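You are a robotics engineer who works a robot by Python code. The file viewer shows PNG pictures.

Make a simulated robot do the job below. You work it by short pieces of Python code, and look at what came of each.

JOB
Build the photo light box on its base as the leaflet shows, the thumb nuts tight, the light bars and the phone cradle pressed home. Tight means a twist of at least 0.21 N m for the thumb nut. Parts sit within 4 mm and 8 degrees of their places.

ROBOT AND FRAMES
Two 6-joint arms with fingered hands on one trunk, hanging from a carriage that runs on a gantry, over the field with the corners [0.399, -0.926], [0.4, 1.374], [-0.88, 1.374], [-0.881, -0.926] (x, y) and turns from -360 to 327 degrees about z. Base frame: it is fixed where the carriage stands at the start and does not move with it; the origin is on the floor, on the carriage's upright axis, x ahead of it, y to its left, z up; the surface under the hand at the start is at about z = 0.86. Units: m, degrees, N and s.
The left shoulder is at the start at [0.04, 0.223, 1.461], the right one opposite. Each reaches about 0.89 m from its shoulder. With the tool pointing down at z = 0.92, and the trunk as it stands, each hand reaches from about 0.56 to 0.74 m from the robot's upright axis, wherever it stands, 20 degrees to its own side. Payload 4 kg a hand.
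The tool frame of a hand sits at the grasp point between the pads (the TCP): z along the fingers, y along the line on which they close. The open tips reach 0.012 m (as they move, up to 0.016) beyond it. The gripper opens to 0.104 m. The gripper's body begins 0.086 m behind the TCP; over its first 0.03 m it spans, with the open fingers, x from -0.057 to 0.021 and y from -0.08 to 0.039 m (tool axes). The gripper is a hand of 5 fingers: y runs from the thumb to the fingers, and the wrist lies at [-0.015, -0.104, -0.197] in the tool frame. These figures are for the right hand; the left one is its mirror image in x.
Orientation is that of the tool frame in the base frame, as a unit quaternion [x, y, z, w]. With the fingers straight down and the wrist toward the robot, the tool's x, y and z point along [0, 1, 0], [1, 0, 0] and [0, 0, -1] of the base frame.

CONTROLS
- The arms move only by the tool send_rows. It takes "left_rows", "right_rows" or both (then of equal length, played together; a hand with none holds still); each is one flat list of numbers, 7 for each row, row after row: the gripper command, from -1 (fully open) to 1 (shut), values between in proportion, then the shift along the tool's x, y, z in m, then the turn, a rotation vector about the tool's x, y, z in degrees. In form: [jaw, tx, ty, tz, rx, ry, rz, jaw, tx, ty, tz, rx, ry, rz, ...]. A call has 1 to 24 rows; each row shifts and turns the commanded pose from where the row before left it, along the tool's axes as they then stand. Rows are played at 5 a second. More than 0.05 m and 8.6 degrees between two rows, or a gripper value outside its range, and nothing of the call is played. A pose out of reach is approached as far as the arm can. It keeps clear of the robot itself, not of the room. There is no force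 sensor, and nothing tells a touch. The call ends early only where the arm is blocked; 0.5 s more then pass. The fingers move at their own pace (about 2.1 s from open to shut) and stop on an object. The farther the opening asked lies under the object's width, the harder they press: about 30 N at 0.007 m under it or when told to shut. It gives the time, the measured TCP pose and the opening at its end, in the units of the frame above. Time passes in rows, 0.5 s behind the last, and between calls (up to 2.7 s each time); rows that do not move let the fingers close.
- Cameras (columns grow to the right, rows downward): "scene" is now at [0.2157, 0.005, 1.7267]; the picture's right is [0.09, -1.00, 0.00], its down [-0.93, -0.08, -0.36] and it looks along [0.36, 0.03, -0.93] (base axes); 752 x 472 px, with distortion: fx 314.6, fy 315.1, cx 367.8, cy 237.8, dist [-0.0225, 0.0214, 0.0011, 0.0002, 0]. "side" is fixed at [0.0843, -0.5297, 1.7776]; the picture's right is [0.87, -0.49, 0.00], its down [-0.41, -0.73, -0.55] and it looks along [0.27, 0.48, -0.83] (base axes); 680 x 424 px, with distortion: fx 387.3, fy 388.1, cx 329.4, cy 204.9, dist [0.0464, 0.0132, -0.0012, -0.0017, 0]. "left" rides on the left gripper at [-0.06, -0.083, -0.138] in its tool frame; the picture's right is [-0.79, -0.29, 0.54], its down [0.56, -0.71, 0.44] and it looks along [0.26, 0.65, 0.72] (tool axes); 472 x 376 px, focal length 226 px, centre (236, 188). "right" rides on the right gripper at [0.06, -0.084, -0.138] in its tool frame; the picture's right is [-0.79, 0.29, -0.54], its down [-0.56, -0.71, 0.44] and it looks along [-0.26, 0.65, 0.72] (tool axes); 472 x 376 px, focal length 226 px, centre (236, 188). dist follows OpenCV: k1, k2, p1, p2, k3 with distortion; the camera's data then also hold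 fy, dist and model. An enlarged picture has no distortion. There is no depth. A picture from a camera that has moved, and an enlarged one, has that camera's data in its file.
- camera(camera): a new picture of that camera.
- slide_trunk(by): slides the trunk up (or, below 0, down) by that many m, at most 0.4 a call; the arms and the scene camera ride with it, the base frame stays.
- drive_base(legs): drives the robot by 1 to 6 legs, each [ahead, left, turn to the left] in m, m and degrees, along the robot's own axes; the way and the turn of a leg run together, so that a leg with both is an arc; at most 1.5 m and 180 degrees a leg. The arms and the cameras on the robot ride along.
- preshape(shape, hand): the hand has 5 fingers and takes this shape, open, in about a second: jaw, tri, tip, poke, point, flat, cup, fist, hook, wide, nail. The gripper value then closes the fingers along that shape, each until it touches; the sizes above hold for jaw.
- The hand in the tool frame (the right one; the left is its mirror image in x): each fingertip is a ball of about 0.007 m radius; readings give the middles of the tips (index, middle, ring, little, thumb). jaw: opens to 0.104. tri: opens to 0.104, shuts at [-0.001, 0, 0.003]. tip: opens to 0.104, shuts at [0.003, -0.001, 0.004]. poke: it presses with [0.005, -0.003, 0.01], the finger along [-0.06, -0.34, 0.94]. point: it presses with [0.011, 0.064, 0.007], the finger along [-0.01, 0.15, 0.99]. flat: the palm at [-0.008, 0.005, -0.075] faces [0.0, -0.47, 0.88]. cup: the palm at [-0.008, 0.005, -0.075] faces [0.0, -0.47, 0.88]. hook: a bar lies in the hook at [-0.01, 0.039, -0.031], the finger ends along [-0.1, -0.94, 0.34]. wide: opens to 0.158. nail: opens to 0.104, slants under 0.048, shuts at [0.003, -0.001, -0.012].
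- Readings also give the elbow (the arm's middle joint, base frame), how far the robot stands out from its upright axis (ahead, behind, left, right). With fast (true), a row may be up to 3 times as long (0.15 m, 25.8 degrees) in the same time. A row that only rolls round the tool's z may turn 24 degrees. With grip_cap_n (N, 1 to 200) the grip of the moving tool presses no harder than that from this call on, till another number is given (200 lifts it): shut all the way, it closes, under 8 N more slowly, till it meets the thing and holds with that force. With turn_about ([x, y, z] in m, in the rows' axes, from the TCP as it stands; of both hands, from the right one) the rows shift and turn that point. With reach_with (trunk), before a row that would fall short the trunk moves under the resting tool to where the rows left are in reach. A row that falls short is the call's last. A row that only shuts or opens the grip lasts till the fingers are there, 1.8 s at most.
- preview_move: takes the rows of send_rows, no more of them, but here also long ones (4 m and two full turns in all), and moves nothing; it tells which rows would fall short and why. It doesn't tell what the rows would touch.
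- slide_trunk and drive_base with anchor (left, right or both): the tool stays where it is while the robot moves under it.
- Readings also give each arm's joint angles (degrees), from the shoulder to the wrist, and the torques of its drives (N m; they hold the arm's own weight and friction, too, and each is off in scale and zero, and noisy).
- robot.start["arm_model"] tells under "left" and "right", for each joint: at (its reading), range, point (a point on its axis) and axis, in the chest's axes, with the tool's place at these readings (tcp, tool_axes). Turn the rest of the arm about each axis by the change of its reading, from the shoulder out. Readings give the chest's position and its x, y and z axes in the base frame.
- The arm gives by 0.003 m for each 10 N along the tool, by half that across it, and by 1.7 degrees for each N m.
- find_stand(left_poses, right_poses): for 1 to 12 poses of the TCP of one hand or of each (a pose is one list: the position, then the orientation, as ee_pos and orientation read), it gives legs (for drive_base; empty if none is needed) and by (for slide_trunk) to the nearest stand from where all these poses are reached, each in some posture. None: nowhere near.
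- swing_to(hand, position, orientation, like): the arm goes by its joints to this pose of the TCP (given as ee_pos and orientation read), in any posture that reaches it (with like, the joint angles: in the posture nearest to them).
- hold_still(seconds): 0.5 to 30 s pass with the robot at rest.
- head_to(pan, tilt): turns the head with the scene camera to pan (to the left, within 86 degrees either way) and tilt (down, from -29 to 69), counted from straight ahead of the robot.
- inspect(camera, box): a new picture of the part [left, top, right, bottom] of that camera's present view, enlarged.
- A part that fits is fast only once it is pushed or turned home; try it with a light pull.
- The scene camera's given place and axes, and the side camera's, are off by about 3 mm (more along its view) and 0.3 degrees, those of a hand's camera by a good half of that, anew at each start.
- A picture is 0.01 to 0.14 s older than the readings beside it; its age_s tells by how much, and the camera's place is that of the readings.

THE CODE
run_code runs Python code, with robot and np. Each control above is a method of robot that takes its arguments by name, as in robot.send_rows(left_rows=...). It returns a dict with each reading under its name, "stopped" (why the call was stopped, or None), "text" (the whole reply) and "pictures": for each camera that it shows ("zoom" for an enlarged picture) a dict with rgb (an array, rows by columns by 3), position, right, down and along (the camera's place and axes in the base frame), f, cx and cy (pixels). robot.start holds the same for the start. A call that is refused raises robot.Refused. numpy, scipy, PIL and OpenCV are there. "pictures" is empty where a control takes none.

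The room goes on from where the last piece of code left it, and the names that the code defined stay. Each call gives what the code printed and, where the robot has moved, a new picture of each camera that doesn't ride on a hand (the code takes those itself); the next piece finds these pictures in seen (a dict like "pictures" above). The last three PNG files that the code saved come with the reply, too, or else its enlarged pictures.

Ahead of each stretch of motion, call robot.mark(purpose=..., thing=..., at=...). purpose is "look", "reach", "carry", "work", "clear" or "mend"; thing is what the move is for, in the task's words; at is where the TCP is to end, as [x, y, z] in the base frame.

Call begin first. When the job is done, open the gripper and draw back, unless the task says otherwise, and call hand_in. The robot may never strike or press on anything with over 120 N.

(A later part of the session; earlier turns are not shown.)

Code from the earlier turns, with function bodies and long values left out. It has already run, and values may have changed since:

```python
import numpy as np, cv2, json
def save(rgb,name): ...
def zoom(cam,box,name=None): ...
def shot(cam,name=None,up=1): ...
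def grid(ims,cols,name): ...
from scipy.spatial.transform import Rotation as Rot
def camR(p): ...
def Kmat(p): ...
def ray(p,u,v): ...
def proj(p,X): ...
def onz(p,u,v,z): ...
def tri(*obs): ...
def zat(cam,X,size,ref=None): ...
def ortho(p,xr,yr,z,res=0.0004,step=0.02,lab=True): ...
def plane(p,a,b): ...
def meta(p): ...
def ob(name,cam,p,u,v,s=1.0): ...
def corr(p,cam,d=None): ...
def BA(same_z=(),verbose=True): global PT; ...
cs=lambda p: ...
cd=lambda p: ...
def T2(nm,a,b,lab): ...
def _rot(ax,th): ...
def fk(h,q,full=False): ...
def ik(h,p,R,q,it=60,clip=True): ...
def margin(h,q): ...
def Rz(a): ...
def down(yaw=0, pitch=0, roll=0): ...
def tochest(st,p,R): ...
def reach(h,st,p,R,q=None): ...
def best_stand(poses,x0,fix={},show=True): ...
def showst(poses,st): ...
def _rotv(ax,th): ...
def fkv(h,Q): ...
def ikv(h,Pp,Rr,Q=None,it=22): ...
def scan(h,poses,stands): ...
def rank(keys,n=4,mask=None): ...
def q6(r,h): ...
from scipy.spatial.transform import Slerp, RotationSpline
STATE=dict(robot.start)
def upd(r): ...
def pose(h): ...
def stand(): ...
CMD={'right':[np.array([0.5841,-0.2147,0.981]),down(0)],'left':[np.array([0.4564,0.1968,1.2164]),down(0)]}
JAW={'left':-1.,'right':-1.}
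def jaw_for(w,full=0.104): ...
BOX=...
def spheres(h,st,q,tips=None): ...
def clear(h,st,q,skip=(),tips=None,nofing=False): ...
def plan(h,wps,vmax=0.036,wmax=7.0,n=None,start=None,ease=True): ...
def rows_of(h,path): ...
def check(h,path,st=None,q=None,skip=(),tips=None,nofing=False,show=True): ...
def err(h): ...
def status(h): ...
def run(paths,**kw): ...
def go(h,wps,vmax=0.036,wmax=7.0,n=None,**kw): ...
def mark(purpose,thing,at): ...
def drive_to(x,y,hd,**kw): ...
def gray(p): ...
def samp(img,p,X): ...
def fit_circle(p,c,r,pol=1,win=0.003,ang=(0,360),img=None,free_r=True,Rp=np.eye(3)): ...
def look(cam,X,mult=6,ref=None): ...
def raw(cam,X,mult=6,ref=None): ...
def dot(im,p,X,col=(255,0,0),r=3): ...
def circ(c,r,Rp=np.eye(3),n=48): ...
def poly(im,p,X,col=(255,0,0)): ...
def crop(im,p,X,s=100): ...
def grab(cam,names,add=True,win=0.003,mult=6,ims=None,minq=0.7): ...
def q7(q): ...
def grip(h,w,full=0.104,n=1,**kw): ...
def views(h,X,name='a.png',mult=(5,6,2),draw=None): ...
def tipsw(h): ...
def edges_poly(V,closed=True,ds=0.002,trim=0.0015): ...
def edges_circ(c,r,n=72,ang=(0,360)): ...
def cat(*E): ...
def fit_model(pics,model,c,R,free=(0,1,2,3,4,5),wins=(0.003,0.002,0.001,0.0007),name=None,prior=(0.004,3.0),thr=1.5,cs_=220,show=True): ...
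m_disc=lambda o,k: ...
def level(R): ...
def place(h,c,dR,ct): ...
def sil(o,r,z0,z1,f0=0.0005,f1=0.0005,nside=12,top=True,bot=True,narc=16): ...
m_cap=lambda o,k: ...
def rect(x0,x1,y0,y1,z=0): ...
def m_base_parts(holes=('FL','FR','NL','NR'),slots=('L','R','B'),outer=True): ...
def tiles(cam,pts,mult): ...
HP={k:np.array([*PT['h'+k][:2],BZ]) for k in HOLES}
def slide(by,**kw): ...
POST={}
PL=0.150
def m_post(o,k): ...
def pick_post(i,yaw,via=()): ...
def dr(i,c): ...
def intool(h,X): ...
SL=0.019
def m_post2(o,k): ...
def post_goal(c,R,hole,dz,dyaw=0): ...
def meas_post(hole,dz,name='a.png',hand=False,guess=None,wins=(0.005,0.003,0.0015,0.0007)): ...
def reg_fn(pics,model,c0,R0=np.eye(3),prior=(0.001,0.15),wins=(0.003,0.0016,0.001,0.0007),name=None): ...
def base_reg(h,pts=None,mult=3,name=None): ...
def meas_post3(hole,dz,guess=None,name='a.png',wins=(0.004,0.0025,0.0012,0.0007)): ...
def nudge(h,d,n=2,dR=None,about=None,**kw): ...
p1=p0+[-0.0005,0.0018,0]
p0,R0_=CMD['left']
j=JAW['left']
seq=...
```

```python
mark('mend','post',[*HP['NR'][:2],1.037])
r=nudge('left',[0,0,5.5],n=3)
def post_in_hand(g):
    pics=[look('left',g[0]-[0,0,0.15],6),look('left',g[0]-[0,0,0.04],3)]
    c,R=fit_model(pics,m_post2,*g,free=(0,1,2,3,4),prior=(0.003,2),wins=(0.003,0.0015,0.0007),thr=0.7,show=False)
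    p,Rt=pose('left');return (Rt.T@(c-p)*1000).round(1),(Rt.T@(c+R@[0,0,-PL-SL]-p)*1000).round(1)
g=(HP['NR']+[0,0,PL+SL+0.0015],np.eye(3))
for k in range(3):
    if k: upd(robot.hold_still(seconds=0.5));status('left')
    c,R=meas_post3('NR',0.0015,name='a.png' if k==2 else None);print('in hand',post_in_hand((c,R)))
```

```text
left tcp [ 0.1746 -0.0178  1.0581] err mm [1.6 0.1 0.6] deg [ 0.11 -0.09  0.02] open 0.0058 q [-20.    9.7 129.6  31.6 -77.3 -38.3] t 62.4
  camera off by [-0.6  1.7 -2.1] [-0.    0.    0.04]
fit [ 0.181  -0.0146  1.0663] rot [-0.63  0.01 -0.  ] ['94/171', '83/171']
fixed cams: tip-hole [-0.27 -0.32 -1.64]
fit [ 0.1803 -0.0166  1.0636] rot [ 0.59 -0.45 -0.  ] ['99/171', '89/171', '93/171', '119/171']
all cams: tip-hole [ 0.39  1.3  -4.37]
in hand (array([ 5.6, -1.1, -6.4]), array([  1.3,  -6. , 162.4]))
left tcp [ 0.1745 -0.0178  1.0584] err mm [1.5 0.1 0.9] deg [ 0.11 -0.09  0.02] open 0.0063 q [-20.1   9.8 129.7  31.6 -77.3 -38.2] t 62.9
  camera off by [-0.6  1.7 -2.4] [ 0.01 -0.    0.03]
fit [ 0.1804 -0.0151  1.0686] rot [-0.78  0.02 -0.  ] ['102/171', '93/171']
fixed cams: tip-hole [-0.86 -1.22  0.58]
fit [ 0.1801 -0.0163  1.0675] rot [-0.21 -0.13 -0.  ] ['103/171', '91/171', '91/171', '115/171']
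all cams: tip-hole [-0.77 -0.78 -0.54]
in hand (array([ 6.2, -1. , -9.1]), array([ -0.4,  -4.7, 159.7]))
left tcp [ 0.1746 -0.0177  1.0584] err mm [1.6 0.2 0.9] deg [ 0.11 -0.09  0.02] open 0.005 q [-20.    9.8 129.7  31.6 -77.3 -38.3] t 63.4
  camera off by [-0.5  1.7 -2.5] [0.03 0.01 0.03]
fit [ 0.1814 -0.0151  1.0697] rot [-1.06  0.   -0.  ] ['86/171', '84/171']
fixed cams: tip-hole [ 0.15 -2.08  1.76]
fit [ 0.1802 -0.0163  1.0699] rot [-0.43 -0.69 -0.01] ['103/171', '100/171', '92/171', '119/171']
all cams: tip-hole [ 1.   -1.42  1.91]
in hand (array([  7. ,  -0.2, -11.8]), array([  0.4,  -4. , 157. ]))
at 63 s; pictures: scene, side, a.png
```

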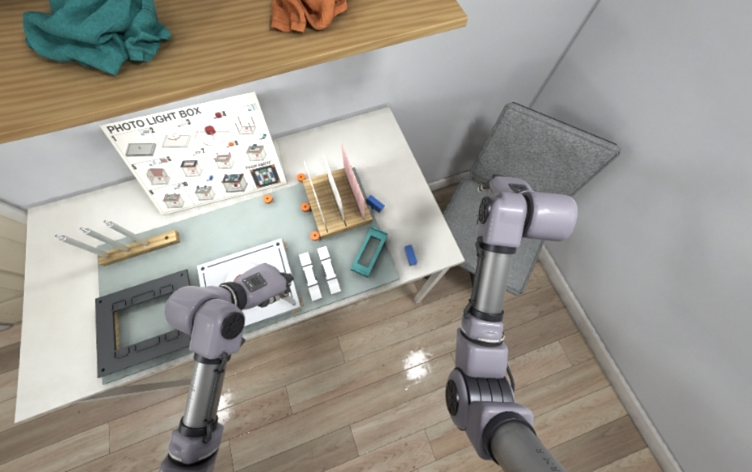

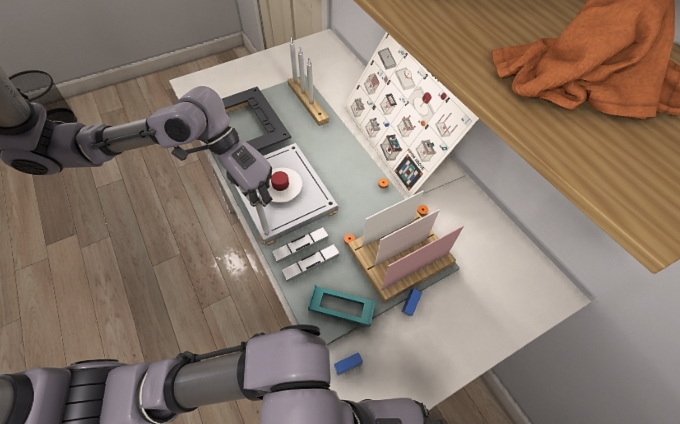

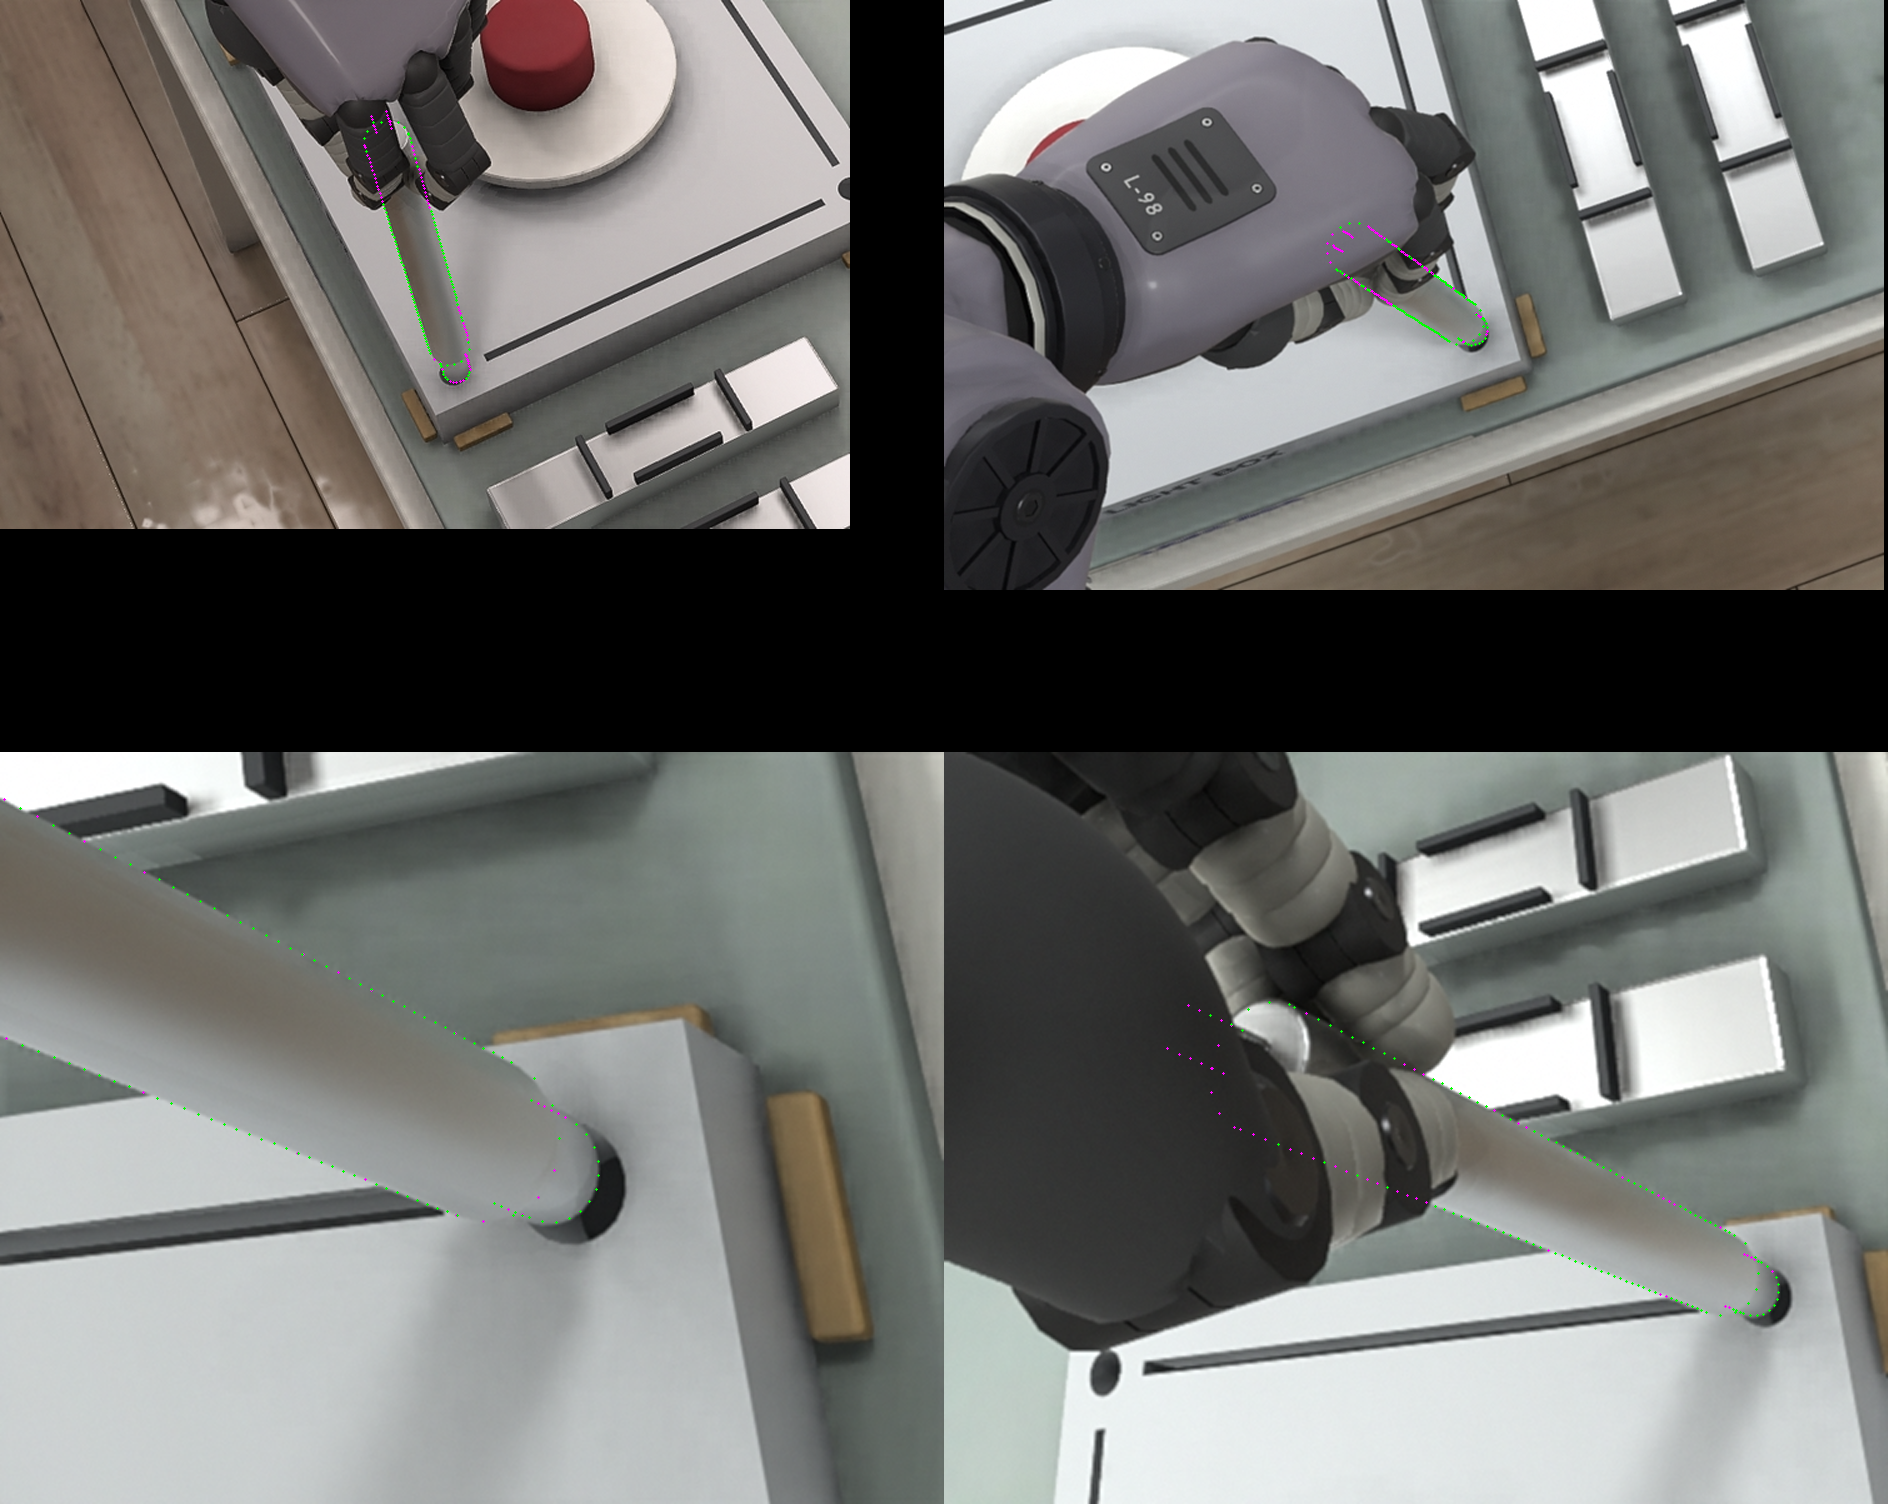

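```python
ref=shot('left');u,v=proj(corr(ref,'left'),HP['NR'])[0];print(u,v)
box=[int(u-40),int(v-32),int(u+39),int(v+31)]
F=[]
for k in range(3):
    if k: upd(robot.hold_still(seconds=0.5+0.1*k));print(STATE['left_opening'],STATE['left_fingertips'])
    F.append(zoom('left',box))
ims=[]
for p in F:
    im=p['rgb'][110:270,150:330].astype(float);im=np.clip((im-40)*1.6,0,255).astype(np.uint8);im=cv2.resize(im,None,fx=3,fy=3,interpolation=cv2.INTER_CUBIC)
    for k in range(0,540,60):cv2.line(im,(k,0),(k,480),(0,200,200),1)
    for k in range(0,480,60):cv2.line(im,(0,k),(540,k),(0,200,200),1)
    ims.append(im)
grid(ims,3,'a.png')
```

```text
304.755142124619 272.521301971956
0.007 [[-0.0059, 0.0025, 0.0028], [0.0099, 0.0124, 0.0024], [0.0274, -0.0034, -0.0661], [0.0426, -0.0072, -0.0705], [-0.0005, -0.0097, 0.0018]]
0.0065 [[-0.0063, 0.0015, 0.0022], [0.0099, 0.0124, 0.0024], [0.0274, -0.0034, -0.0661], [0.0426, -0.0072, -0.0705], [0.0003, -0.0084, 0.0018]]
at 65 s; pictures: scene, side, a.png
```

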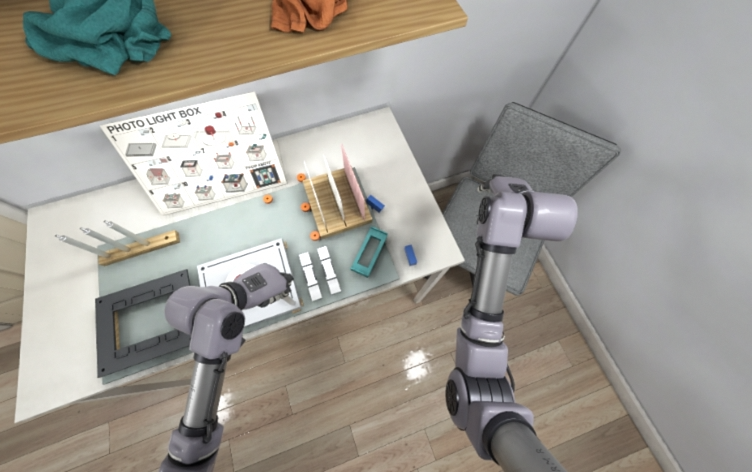

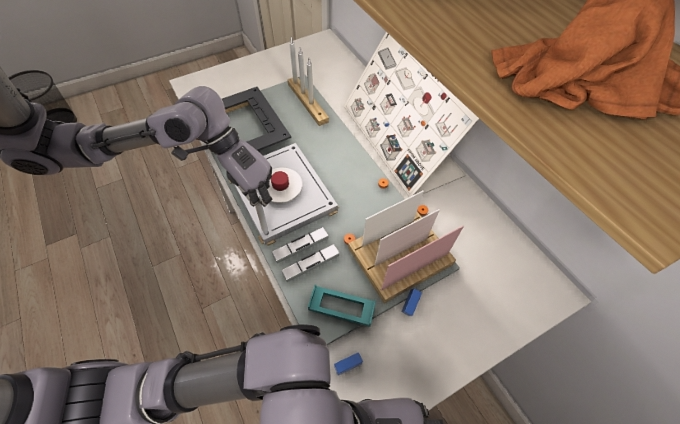

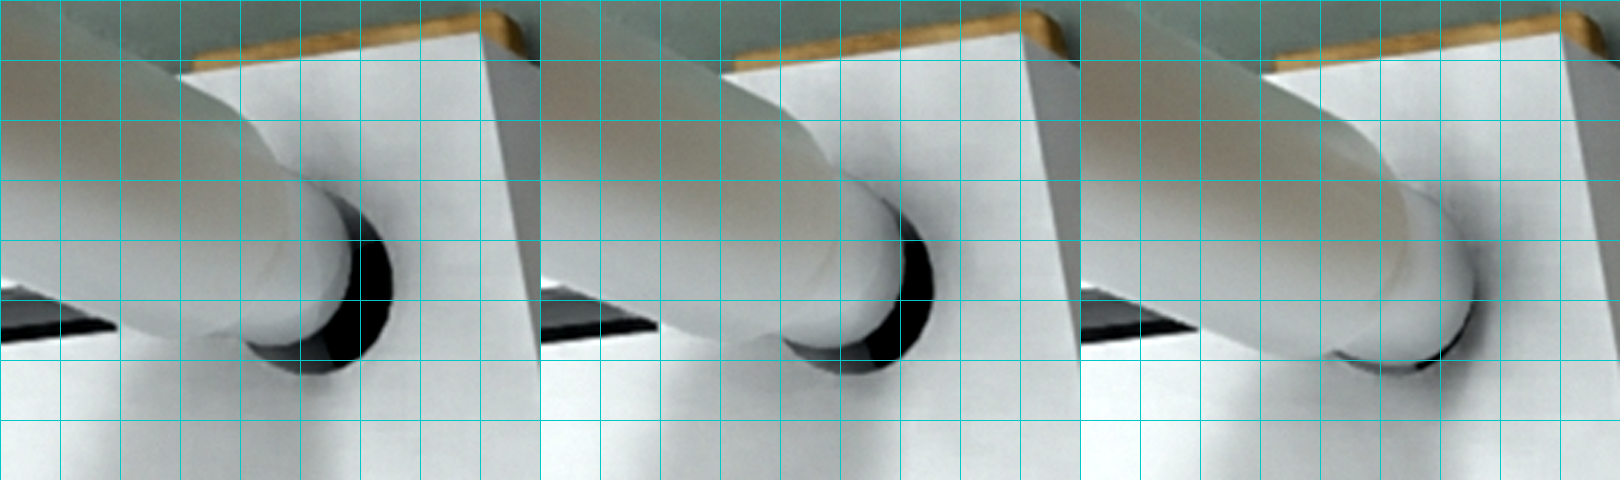

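```python
mark('carry','post',[*HP['NR'][:2],1.037])
r=nudge('left',[0,0.2,-6],n=2);print(STATE['left_fingertips'])
def tipview(h,X,name='a.png'):
    ims=[]
    for cam in(h,'side','scene'):
        p=look(cam,X);s=90 if cam==h else 45
        im=crop(p['rgb'],p,X,s).astype(float);im=np.clip((im-30)*1.4,0,255).astype(np.uint8);ims.append(cv2.resize(im,(540,540),interpolation=cv2.INTER_CUBIC))
    grid(ims,3,name)
tipview('left',HP['NR']+[0,0,0.005])
```

```text
left tcp [ 0.1745 -0.0193  1.0511] err mm [ 1.5 -1.6 -0.4] deg [ 0.11 -0.09  0.02] open 0.0065 q [-20.1   9.5 128.6  31.6 -76.4 -39. ] t 65.6
[[-0.0064, 0.0026, 0.0024], [0.0106, 0.0122, 0.004], [0.0274, -0.0034, -0.0661], [0.0426, -0.0072, -0.0705], [-0.0001, -0.0102, 0.0015]]
at 66 s; pictures: scene, side, a.png
```

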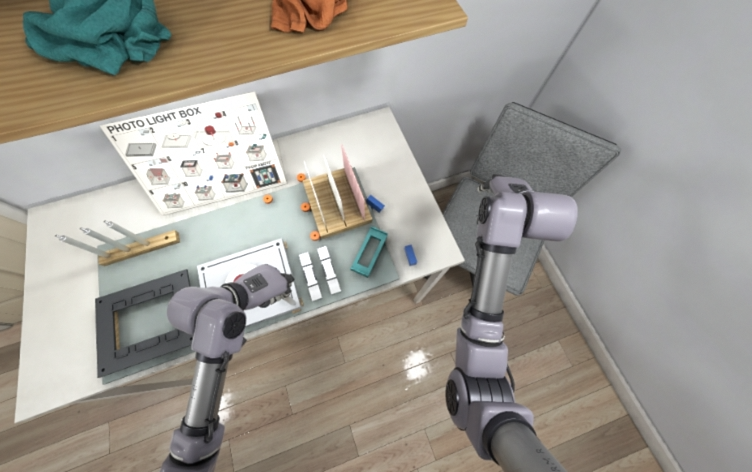

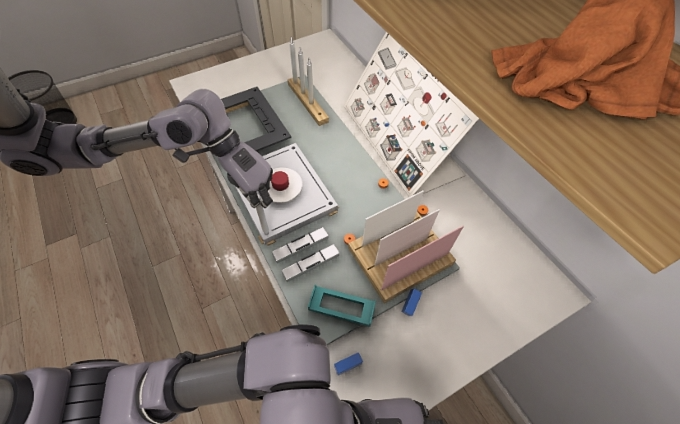

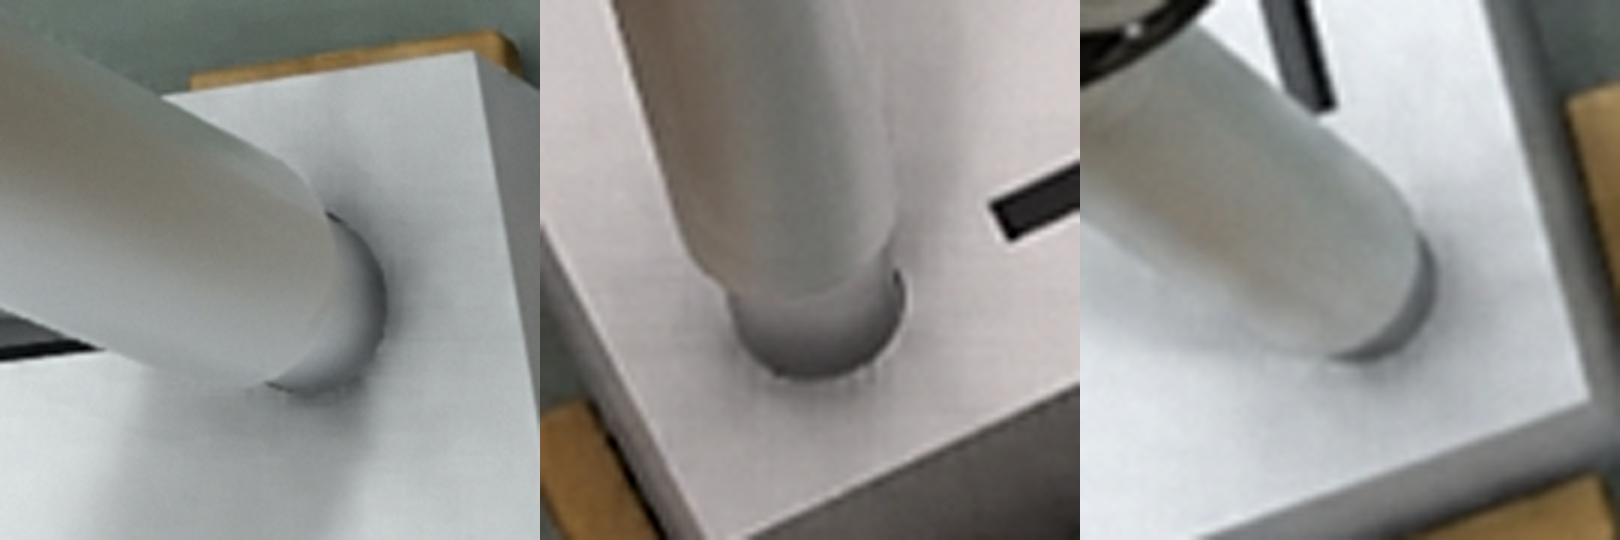

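```python
r=nudge('left',[0,0,-18.5],n=5);print(STATE['left_fingertips'])
tipview('left',HP['NR']+[0,0,0.005])
def seated(hole,name=None):
    Xs=HP[hole]+[0,0,PL];mid=Xs-[0,0,0.07]
    c,R=fit_model([look('side',mid,5),look('scene',mid,6)],m_post,Xs,np.eye(3),free=(0,1,2,3,4),prior=(0.004,2),wins=(0.003,0.0015,0.0007),name=name)
    print(hole,'top',((c-Xs)*1000).round(1),'foot',((c+R@[0,0,-PL]-HP[hole])*1000).round(1));return c,R
c,R=seated('NR')
```

```text
left tcp [ 0.1744 -0.0182  1.0364] err mm [ 1.4 -0.5  3.4] deg [-0.07 -0.36  0.04] open 0.0065 q [-20.4   9.1 126.   31.7 -74.  -40.8] t 67.1
[[-0.0058, 0.0047, 0.0023], [0.0106, 0.0122, 0.004], [0.0274, -0.0034, -0.0661], [0.0426, -0.0072, -0.0705], [-0.0001, -0.0102, 0.0015]]
fit [ 0.1818 -0.015   1.0483] rot [-0.34  0.26 -0.  ] ['94/148', '74/148']
NR top [ 0.5  1.2 -0.7] foot [-0.2  0.3 -0.7]
at 67 s; pictures: scene, side, a.png
```

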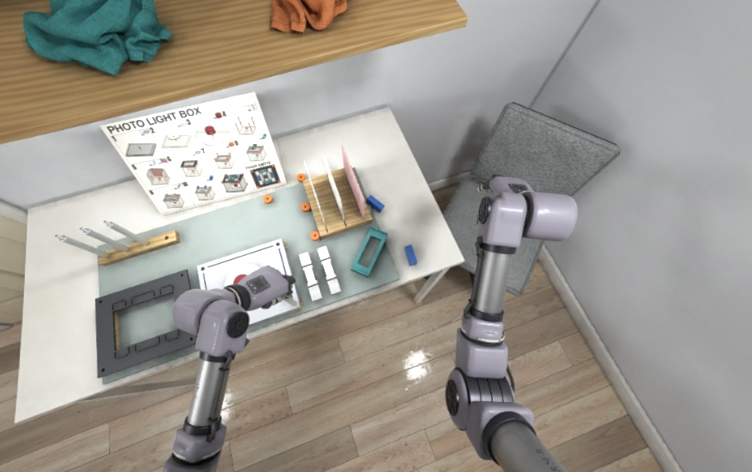

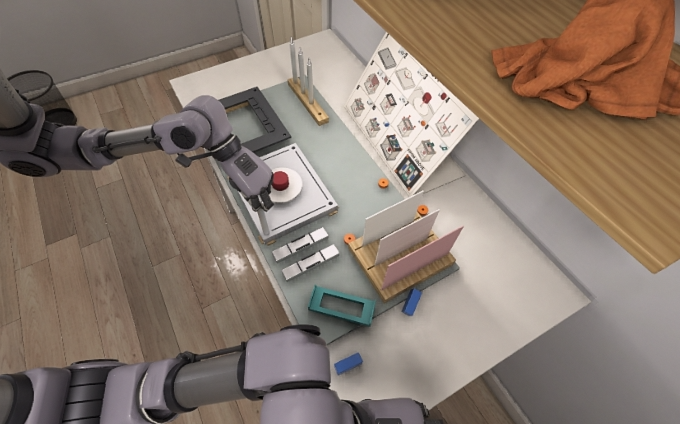

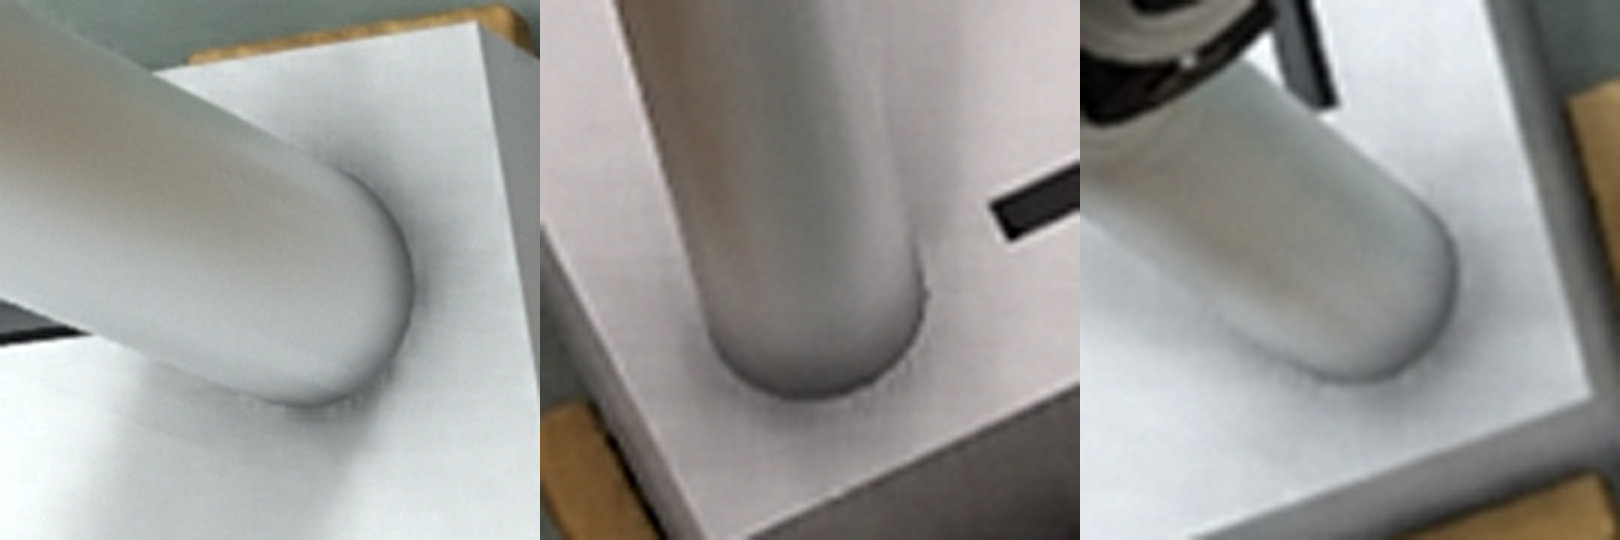

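```python
p0,R0_=CMD['left'];j=JAW['left']
mark('work','post',p0)
r=run({'left':[(p0+[0,0,z/1000],R0_,j) for z in(-1.5,-3,-3,0,3,6.5)]});print(STATE['left_fingertips'])
tipview('left',HP['NR']+[0,0,0.005]);c,R=seated('NR')
```

```text
left tcp [ 0.1736 -0.0196  1.0392] err mm [ 0.6 -1.9 -0.3] deg [ 0.   -0.11 -0.1 ] open 0.006 q [-20.4   8.9 126.8  31.4 -74.8 -40.4] t 68.6
[[-0.0056, 0.0026, 0.003], [0.0101, 0.0129, 0.0035], [0.0274, -0.0034, -0.0661], [0.0426, -0.0072, -0.0705], [-0.0001, -0.0102, 0.0015]]
fit [ 0.1805 -0.0156  1.0506] rot [-0.13 -0.21  0.  ] ['85/148', '76/148']
NR top [-0.7  0.5  1.6] foot [-0.2  0.2  1.6]
at 69 s; pictures: scene, side, a.png
```

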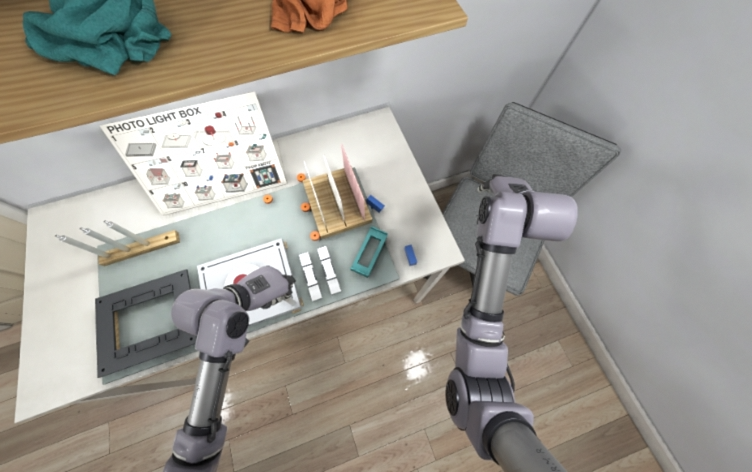

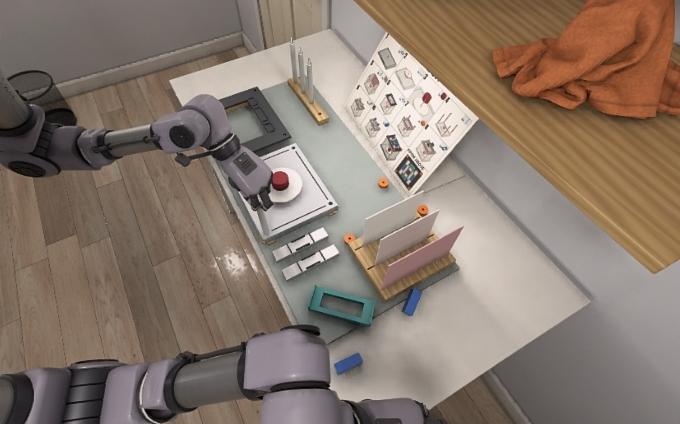

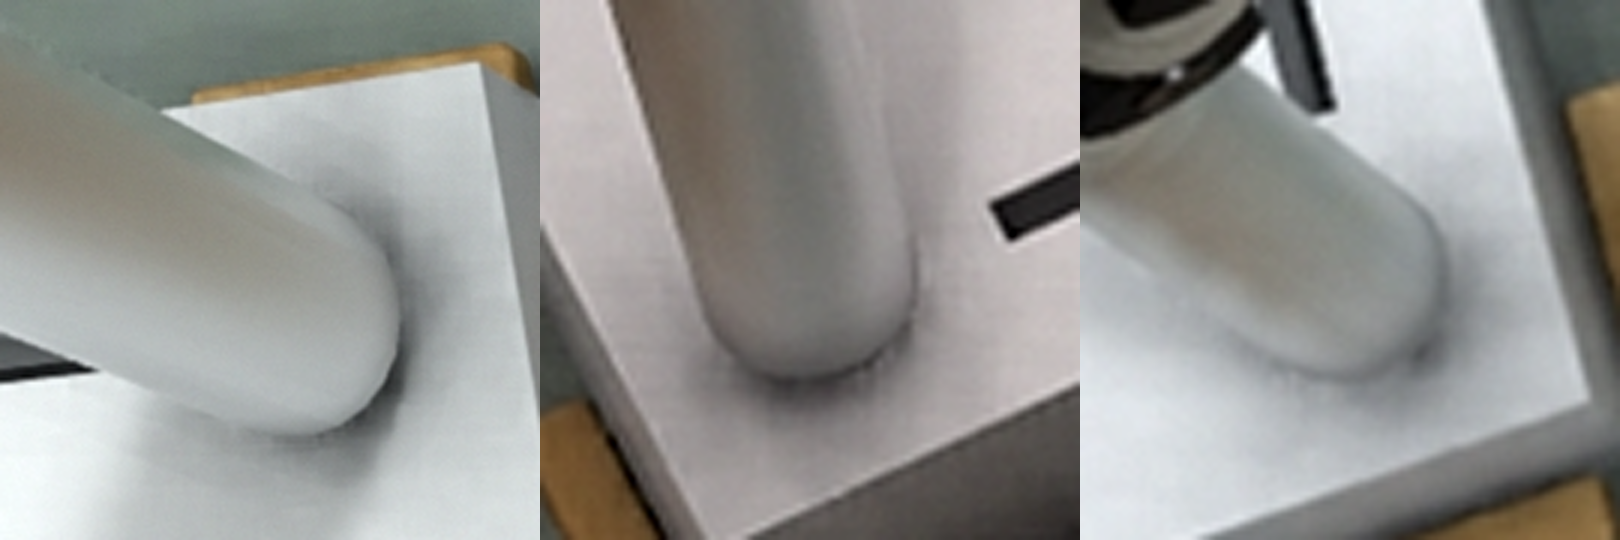

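```python
def addpost(k): BOX['post'+k]=([HP[k][0]-0.008,HP[k][1]-0.008,0.9],[HP[k][0]+0.008,HP[k][1]+0.008,1.069])
p0,R0_=CMD['left'];j=JAW['left'];jo=jaw_for(0.04)
p1=p0+[0.0003,0,-0.0035]
mark('clear','post',p1+[0,0,0.05])
r=run({'left':[(p1,R0_,j),(p1,R0_,jo)]})
def pick_post(i,yaw,via=(),off=(0.0,0.0005)):
    Rg=down(yaw);s=POST[i][0];g=np.array([s[0],s[1],1.031])-Rg@[off[0],off[1],0]
    mark('reach','post',g)
    jo=jaw_for(0.040)
    pa=plan('left',list(via)+[(g+Rg@[-0.004,0,-0.05],Rg,jo),(g,Rg,jo)],vmax=0.038,wmax=7.3)
    tips=np.array([[-0.008,0.028,0.004],[0.01,0.028,0.004],[0.026,-0.005,-0.06],[0.042,-0.008,-0.066],[0,-0.028,0.003]])
    check('left',pa,tips=tips,skip=('p%d'%i,))
    return pa
addpost('NR')
pa=pick_post(1,12,[(p1+[0,0,0.05],),([0.40,0.24,1.095],down(-10))],off=(0.0022,0.0005))
r=run({'left':pa})
seated('NR')
def post_offset(i):
    X=POST[i][0];pics=[look('left',X-[0,0,0.02],4),look('left',X-[0,0,0.11],4)]
    c,R=fit_model(pics,m_post,X,np.eye(3),free=(0,1,2),name='a.png',prior=(0.002,1));t=intool('left',c)*1000;print('in tool',t);return t
t=post_offset(1)
```

```text
left tcp [ 0.1743 -0.0188  1.0366] err mm [ 1.  -1.1  0.6] deg [ 0.   -0.11 -0.1 ] open 0.0414 q [-20.3   8.8 126.   31.5 -74.3 -40.8] t 70.4
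left 22 rows; joint margin (9.6, 3, array([-20.,  10., 134.,  30., -80., -32.])) clear (0.009, 'postNR', 'f1', 0) max step 10.8 end [ 23.  41.  46.  31. -42.  13.]
left tcp [0.5123 0.3613 1.0305] err mm [ 0.7 -1.4 -0.5] deg [ 0.16  0.02 -0.07] open 0.0412 q [ 23.4  41.2  45.3  30.5 -41.8  12.2] t 75.4
fit [ 0.1812 -0.0157  1.0486] rot [ 0.01 -0.    0.  ] ['127/148', '127/148']
NR top [-0.1  0.4 -0.4] foot [-0.   0.4 -0.4]
fit [0.5106 0.3642 1.0435] rot [0. 0. 0.] ['123/148', '123/148']
in tool [  3.238   -1.0096 -13.0019]
at 75 s; pictures: scene, side, a.png
```

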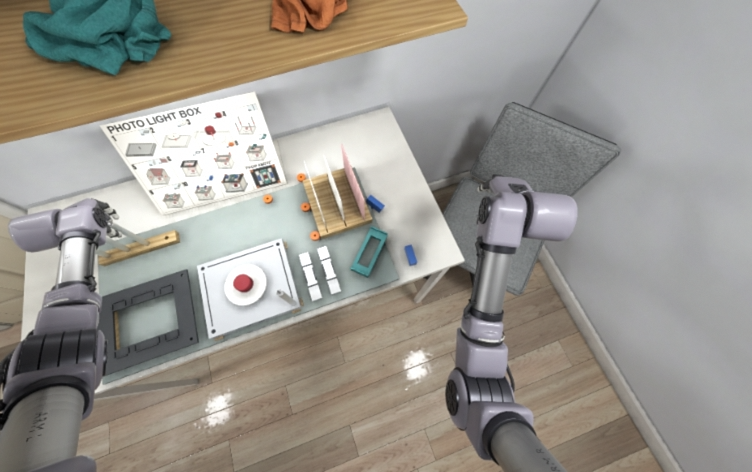

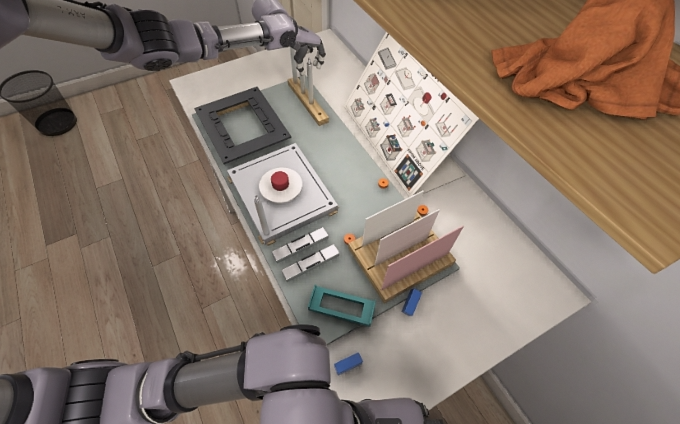

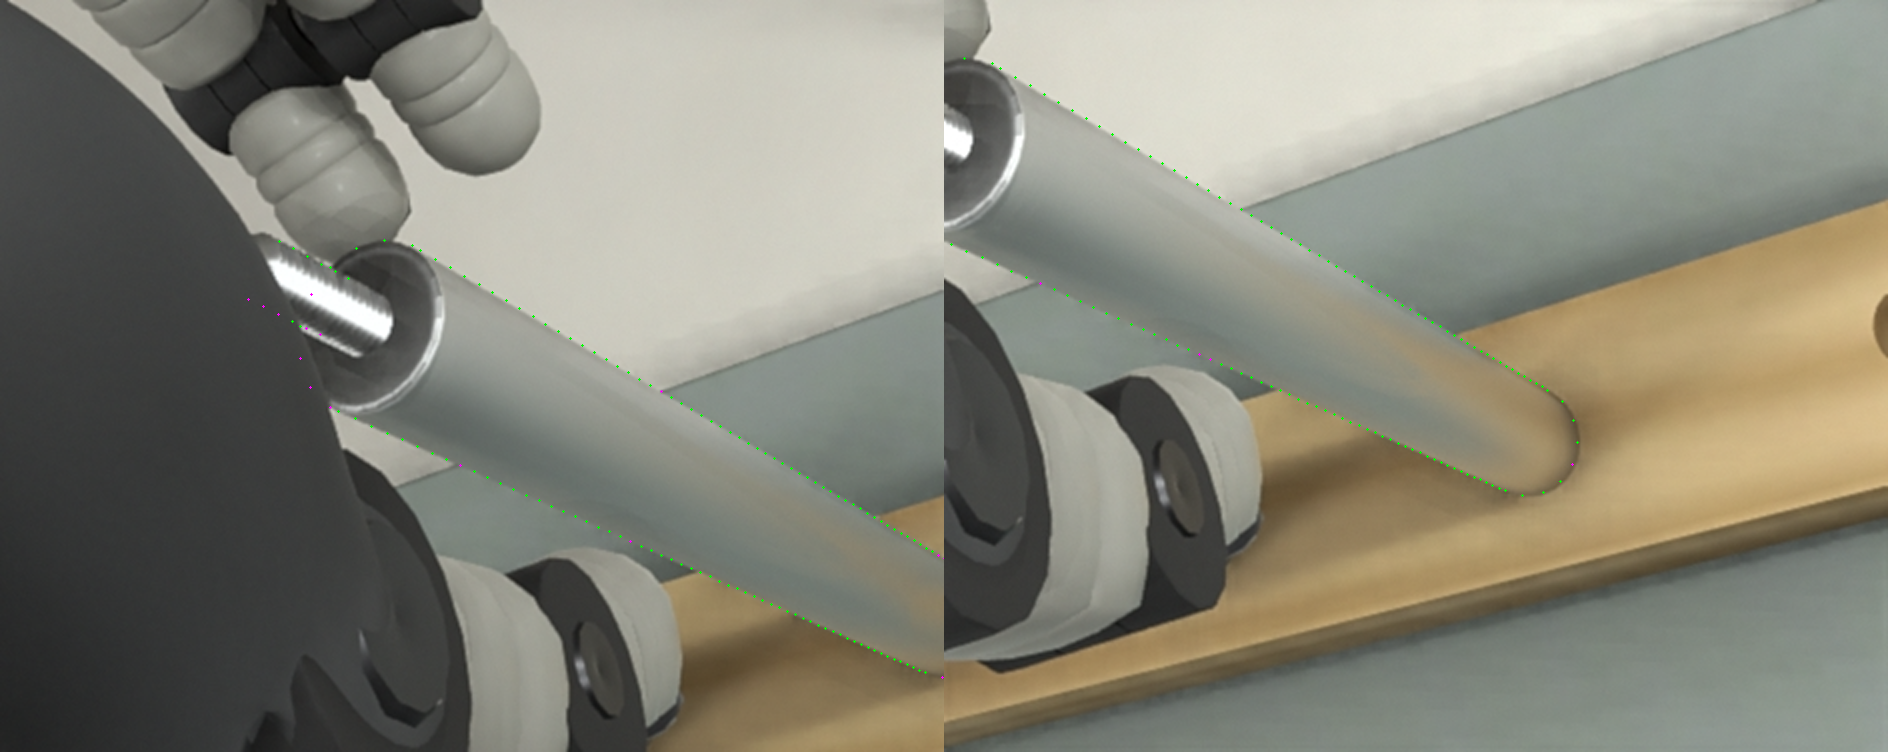

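```python
def close_post(i,t,cap=12,want=(0.0,0.5)):
    p0,R0_=CMD['left'];p1=p0+R0_@np.r_[(t[:2]-want)/1000,0]
    r=run({'left':[(p1,R0_,jaw_for(0.034)),(p1,R0_,jaw_for(0.028)),(p1,R0_,jaw_for(0.003))]},grip_cap_n=cap);print(STATE['left_fingertips'])
    X=POST[i][0]
    c,R=fit_model([look('side',X-[0,0,0.07]),look('scene',X-[0,0,0.07])],m_post,X,np.eye(3),free=(0,1,2,3,4),prior=(0.002,1),wins=(0.004,0.002,0.001,0.0007));print((c-X)*1000)
    return c,R
c,R=close_post(1,t)
views('left',POST[1][0],mult=(6,6,3))
```

```text
left tcp [0.5089 0.3652 1.0296] err mm [-0.6 -0.4 -1.4] deg [ 0.09 -0.07 -0.07] open 0.01 q [ 22.4  41.6  46.2  31.  -41.9  12.5] t 77.8
[[-0.0071, 0.0114, 0.0046], [0.0101, 0.0094, 0.0027], [0.0266, -0.0072, -0.059], [0.042, -0.0087, -0.0648], [0.0004, -0.0118, 0.003]]
fit [0.5114 0.3657 1.0448] rot [-0.33  0.28 -0.  ] ['122/148', '116/148']
[-0.1826  0.7344  0.3757]
at 78 s; pictures: scene, side, a.png
```

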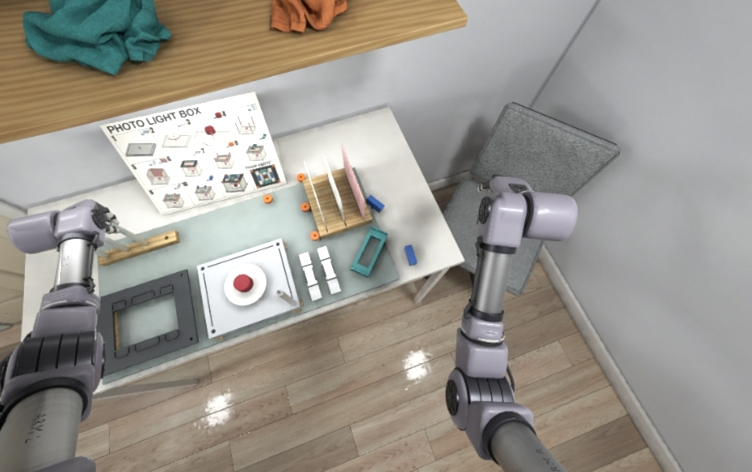

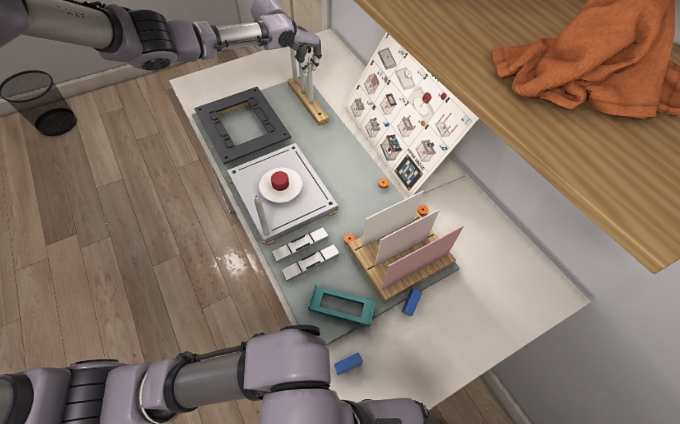

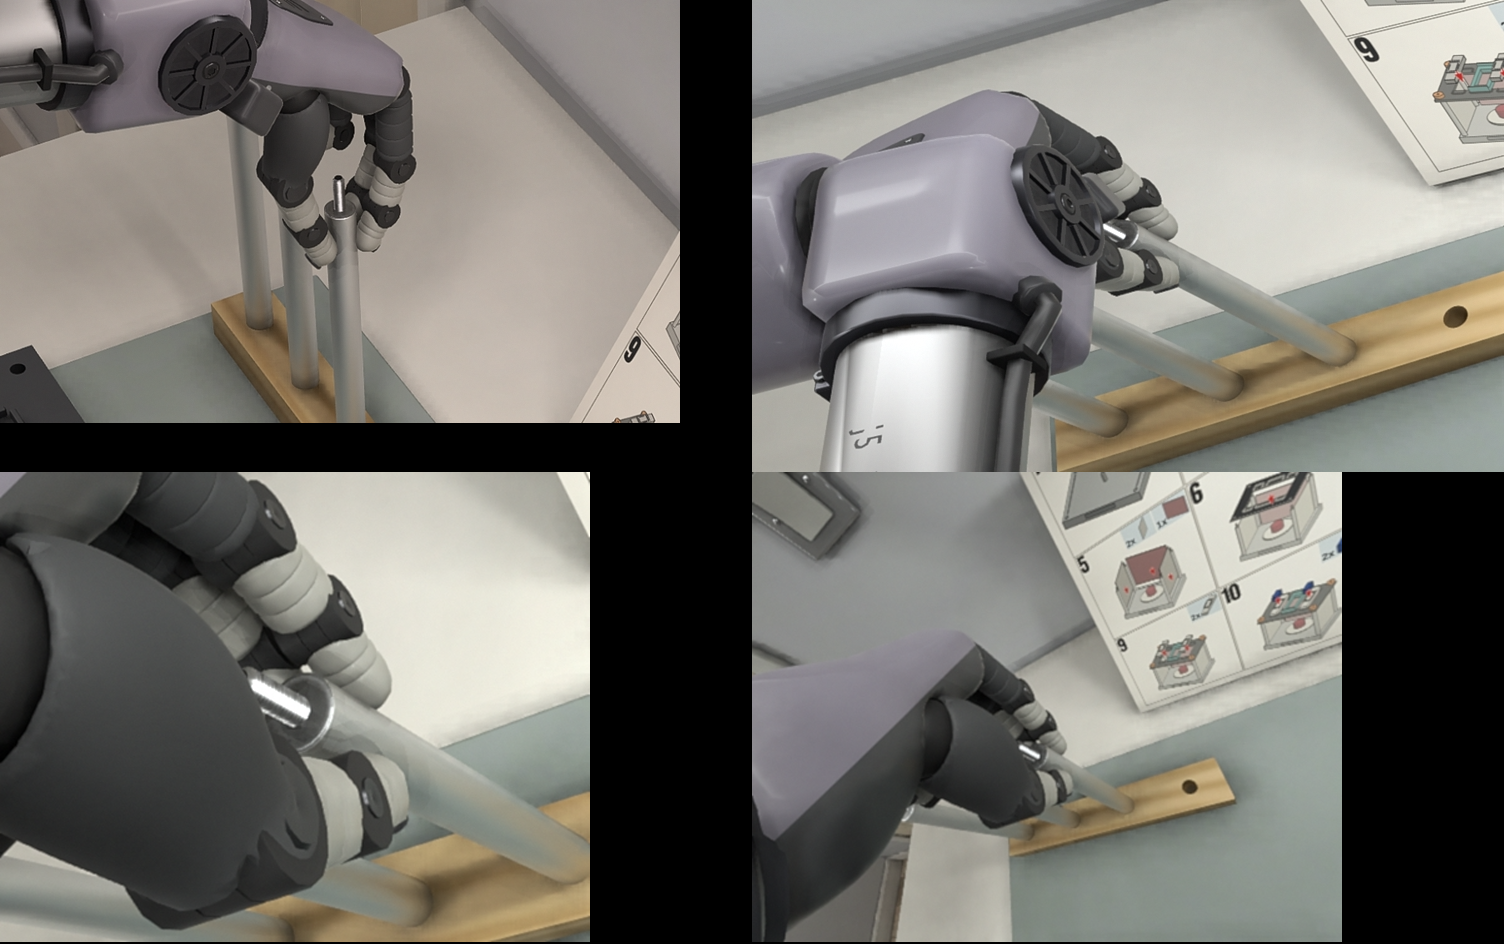

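```python
def carry_post(i,c,R,hole,dyaw,via,dz=0.005):
    p0,R0_=CMD['left'];c=np.r_[c[:2],POST[i][0][2]];w=post_goal(c,np.eye(3),hole,dz,dyaw)
    mark('carry','post',w[0]-[0,0,dz+SL])
    Rm=lambda s:Slerp([0,1],Rot.from_matrix([R0_,w[1]]))([s]).as_matrix()[0]
    up=plan('left',[(p0+[0,0,0.028],)],n=3,ease=False)
    pa=up+plan('left',[(p0+[-0.004,-0.004,0.042],R0_)]+[(v,Rm(s)) for v,s in via]+[(w[0]+[0,0,0.012],w[1]),w],vmax=0.036,wmax=6.5,start=up[-1])
    BOX.pop('p%d'%i,None);check('left',pa);return pa
pa=carry_post(1,c,R,'FR',-40,[([0.43,0.15,1.085],0.55)])
r=run({'left':pa});print(STATE['left_fingertips'])
c,R=meas_post3('FR',0.005,wins=(0.005,0.003,0.0015,0.0007))
```

```text
left 20 rows; joint margin (31.4, 19, array([  6.,   8., 101.,  10., -70.,  -2.])) clear (0.025, 'p2', 'f1', 0) max step 6.7 end [  6.   8. 101.  10. -70.  -2.]
left tcp [ 0.3701 -0.0156  1.061 ] err mm [ 0.7 -0.4  1.4] deg [-0.26 -0.02  0.1 ] open 0.0099 q [  6.    8.5 101.3  10.1 -70.1  -1.5] t 82.3
[[-0.0071, 0.0114, 0.0046], [0.0101, 0.0094, 0.0027], [0.0272, -0.0037, -0.0654], [0.043, -0.0068, -0.0707], [-0.0007, -0.013, 0.0024]]
  camera off by [ 1.8  0.3 -1.5] [ 0.09 -0.08  0.06]
fit [ 0.3707 -0.0156  1.0745] rot [-0.06  1.7   0.  ] ['135/171', '113/171']
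fixed cams: tip-hole [-5.33  0.52  6.56]
fit [ 0.3705 -0.0158  1.075 ] rot [-0.1   1.72 -0.  ] ['130/171', '120/171', '99/171', '141/171']
all cams: tip-hole [-5.52  0.24  7.07]
at 82 s; pictures: scene, side, a.png
```

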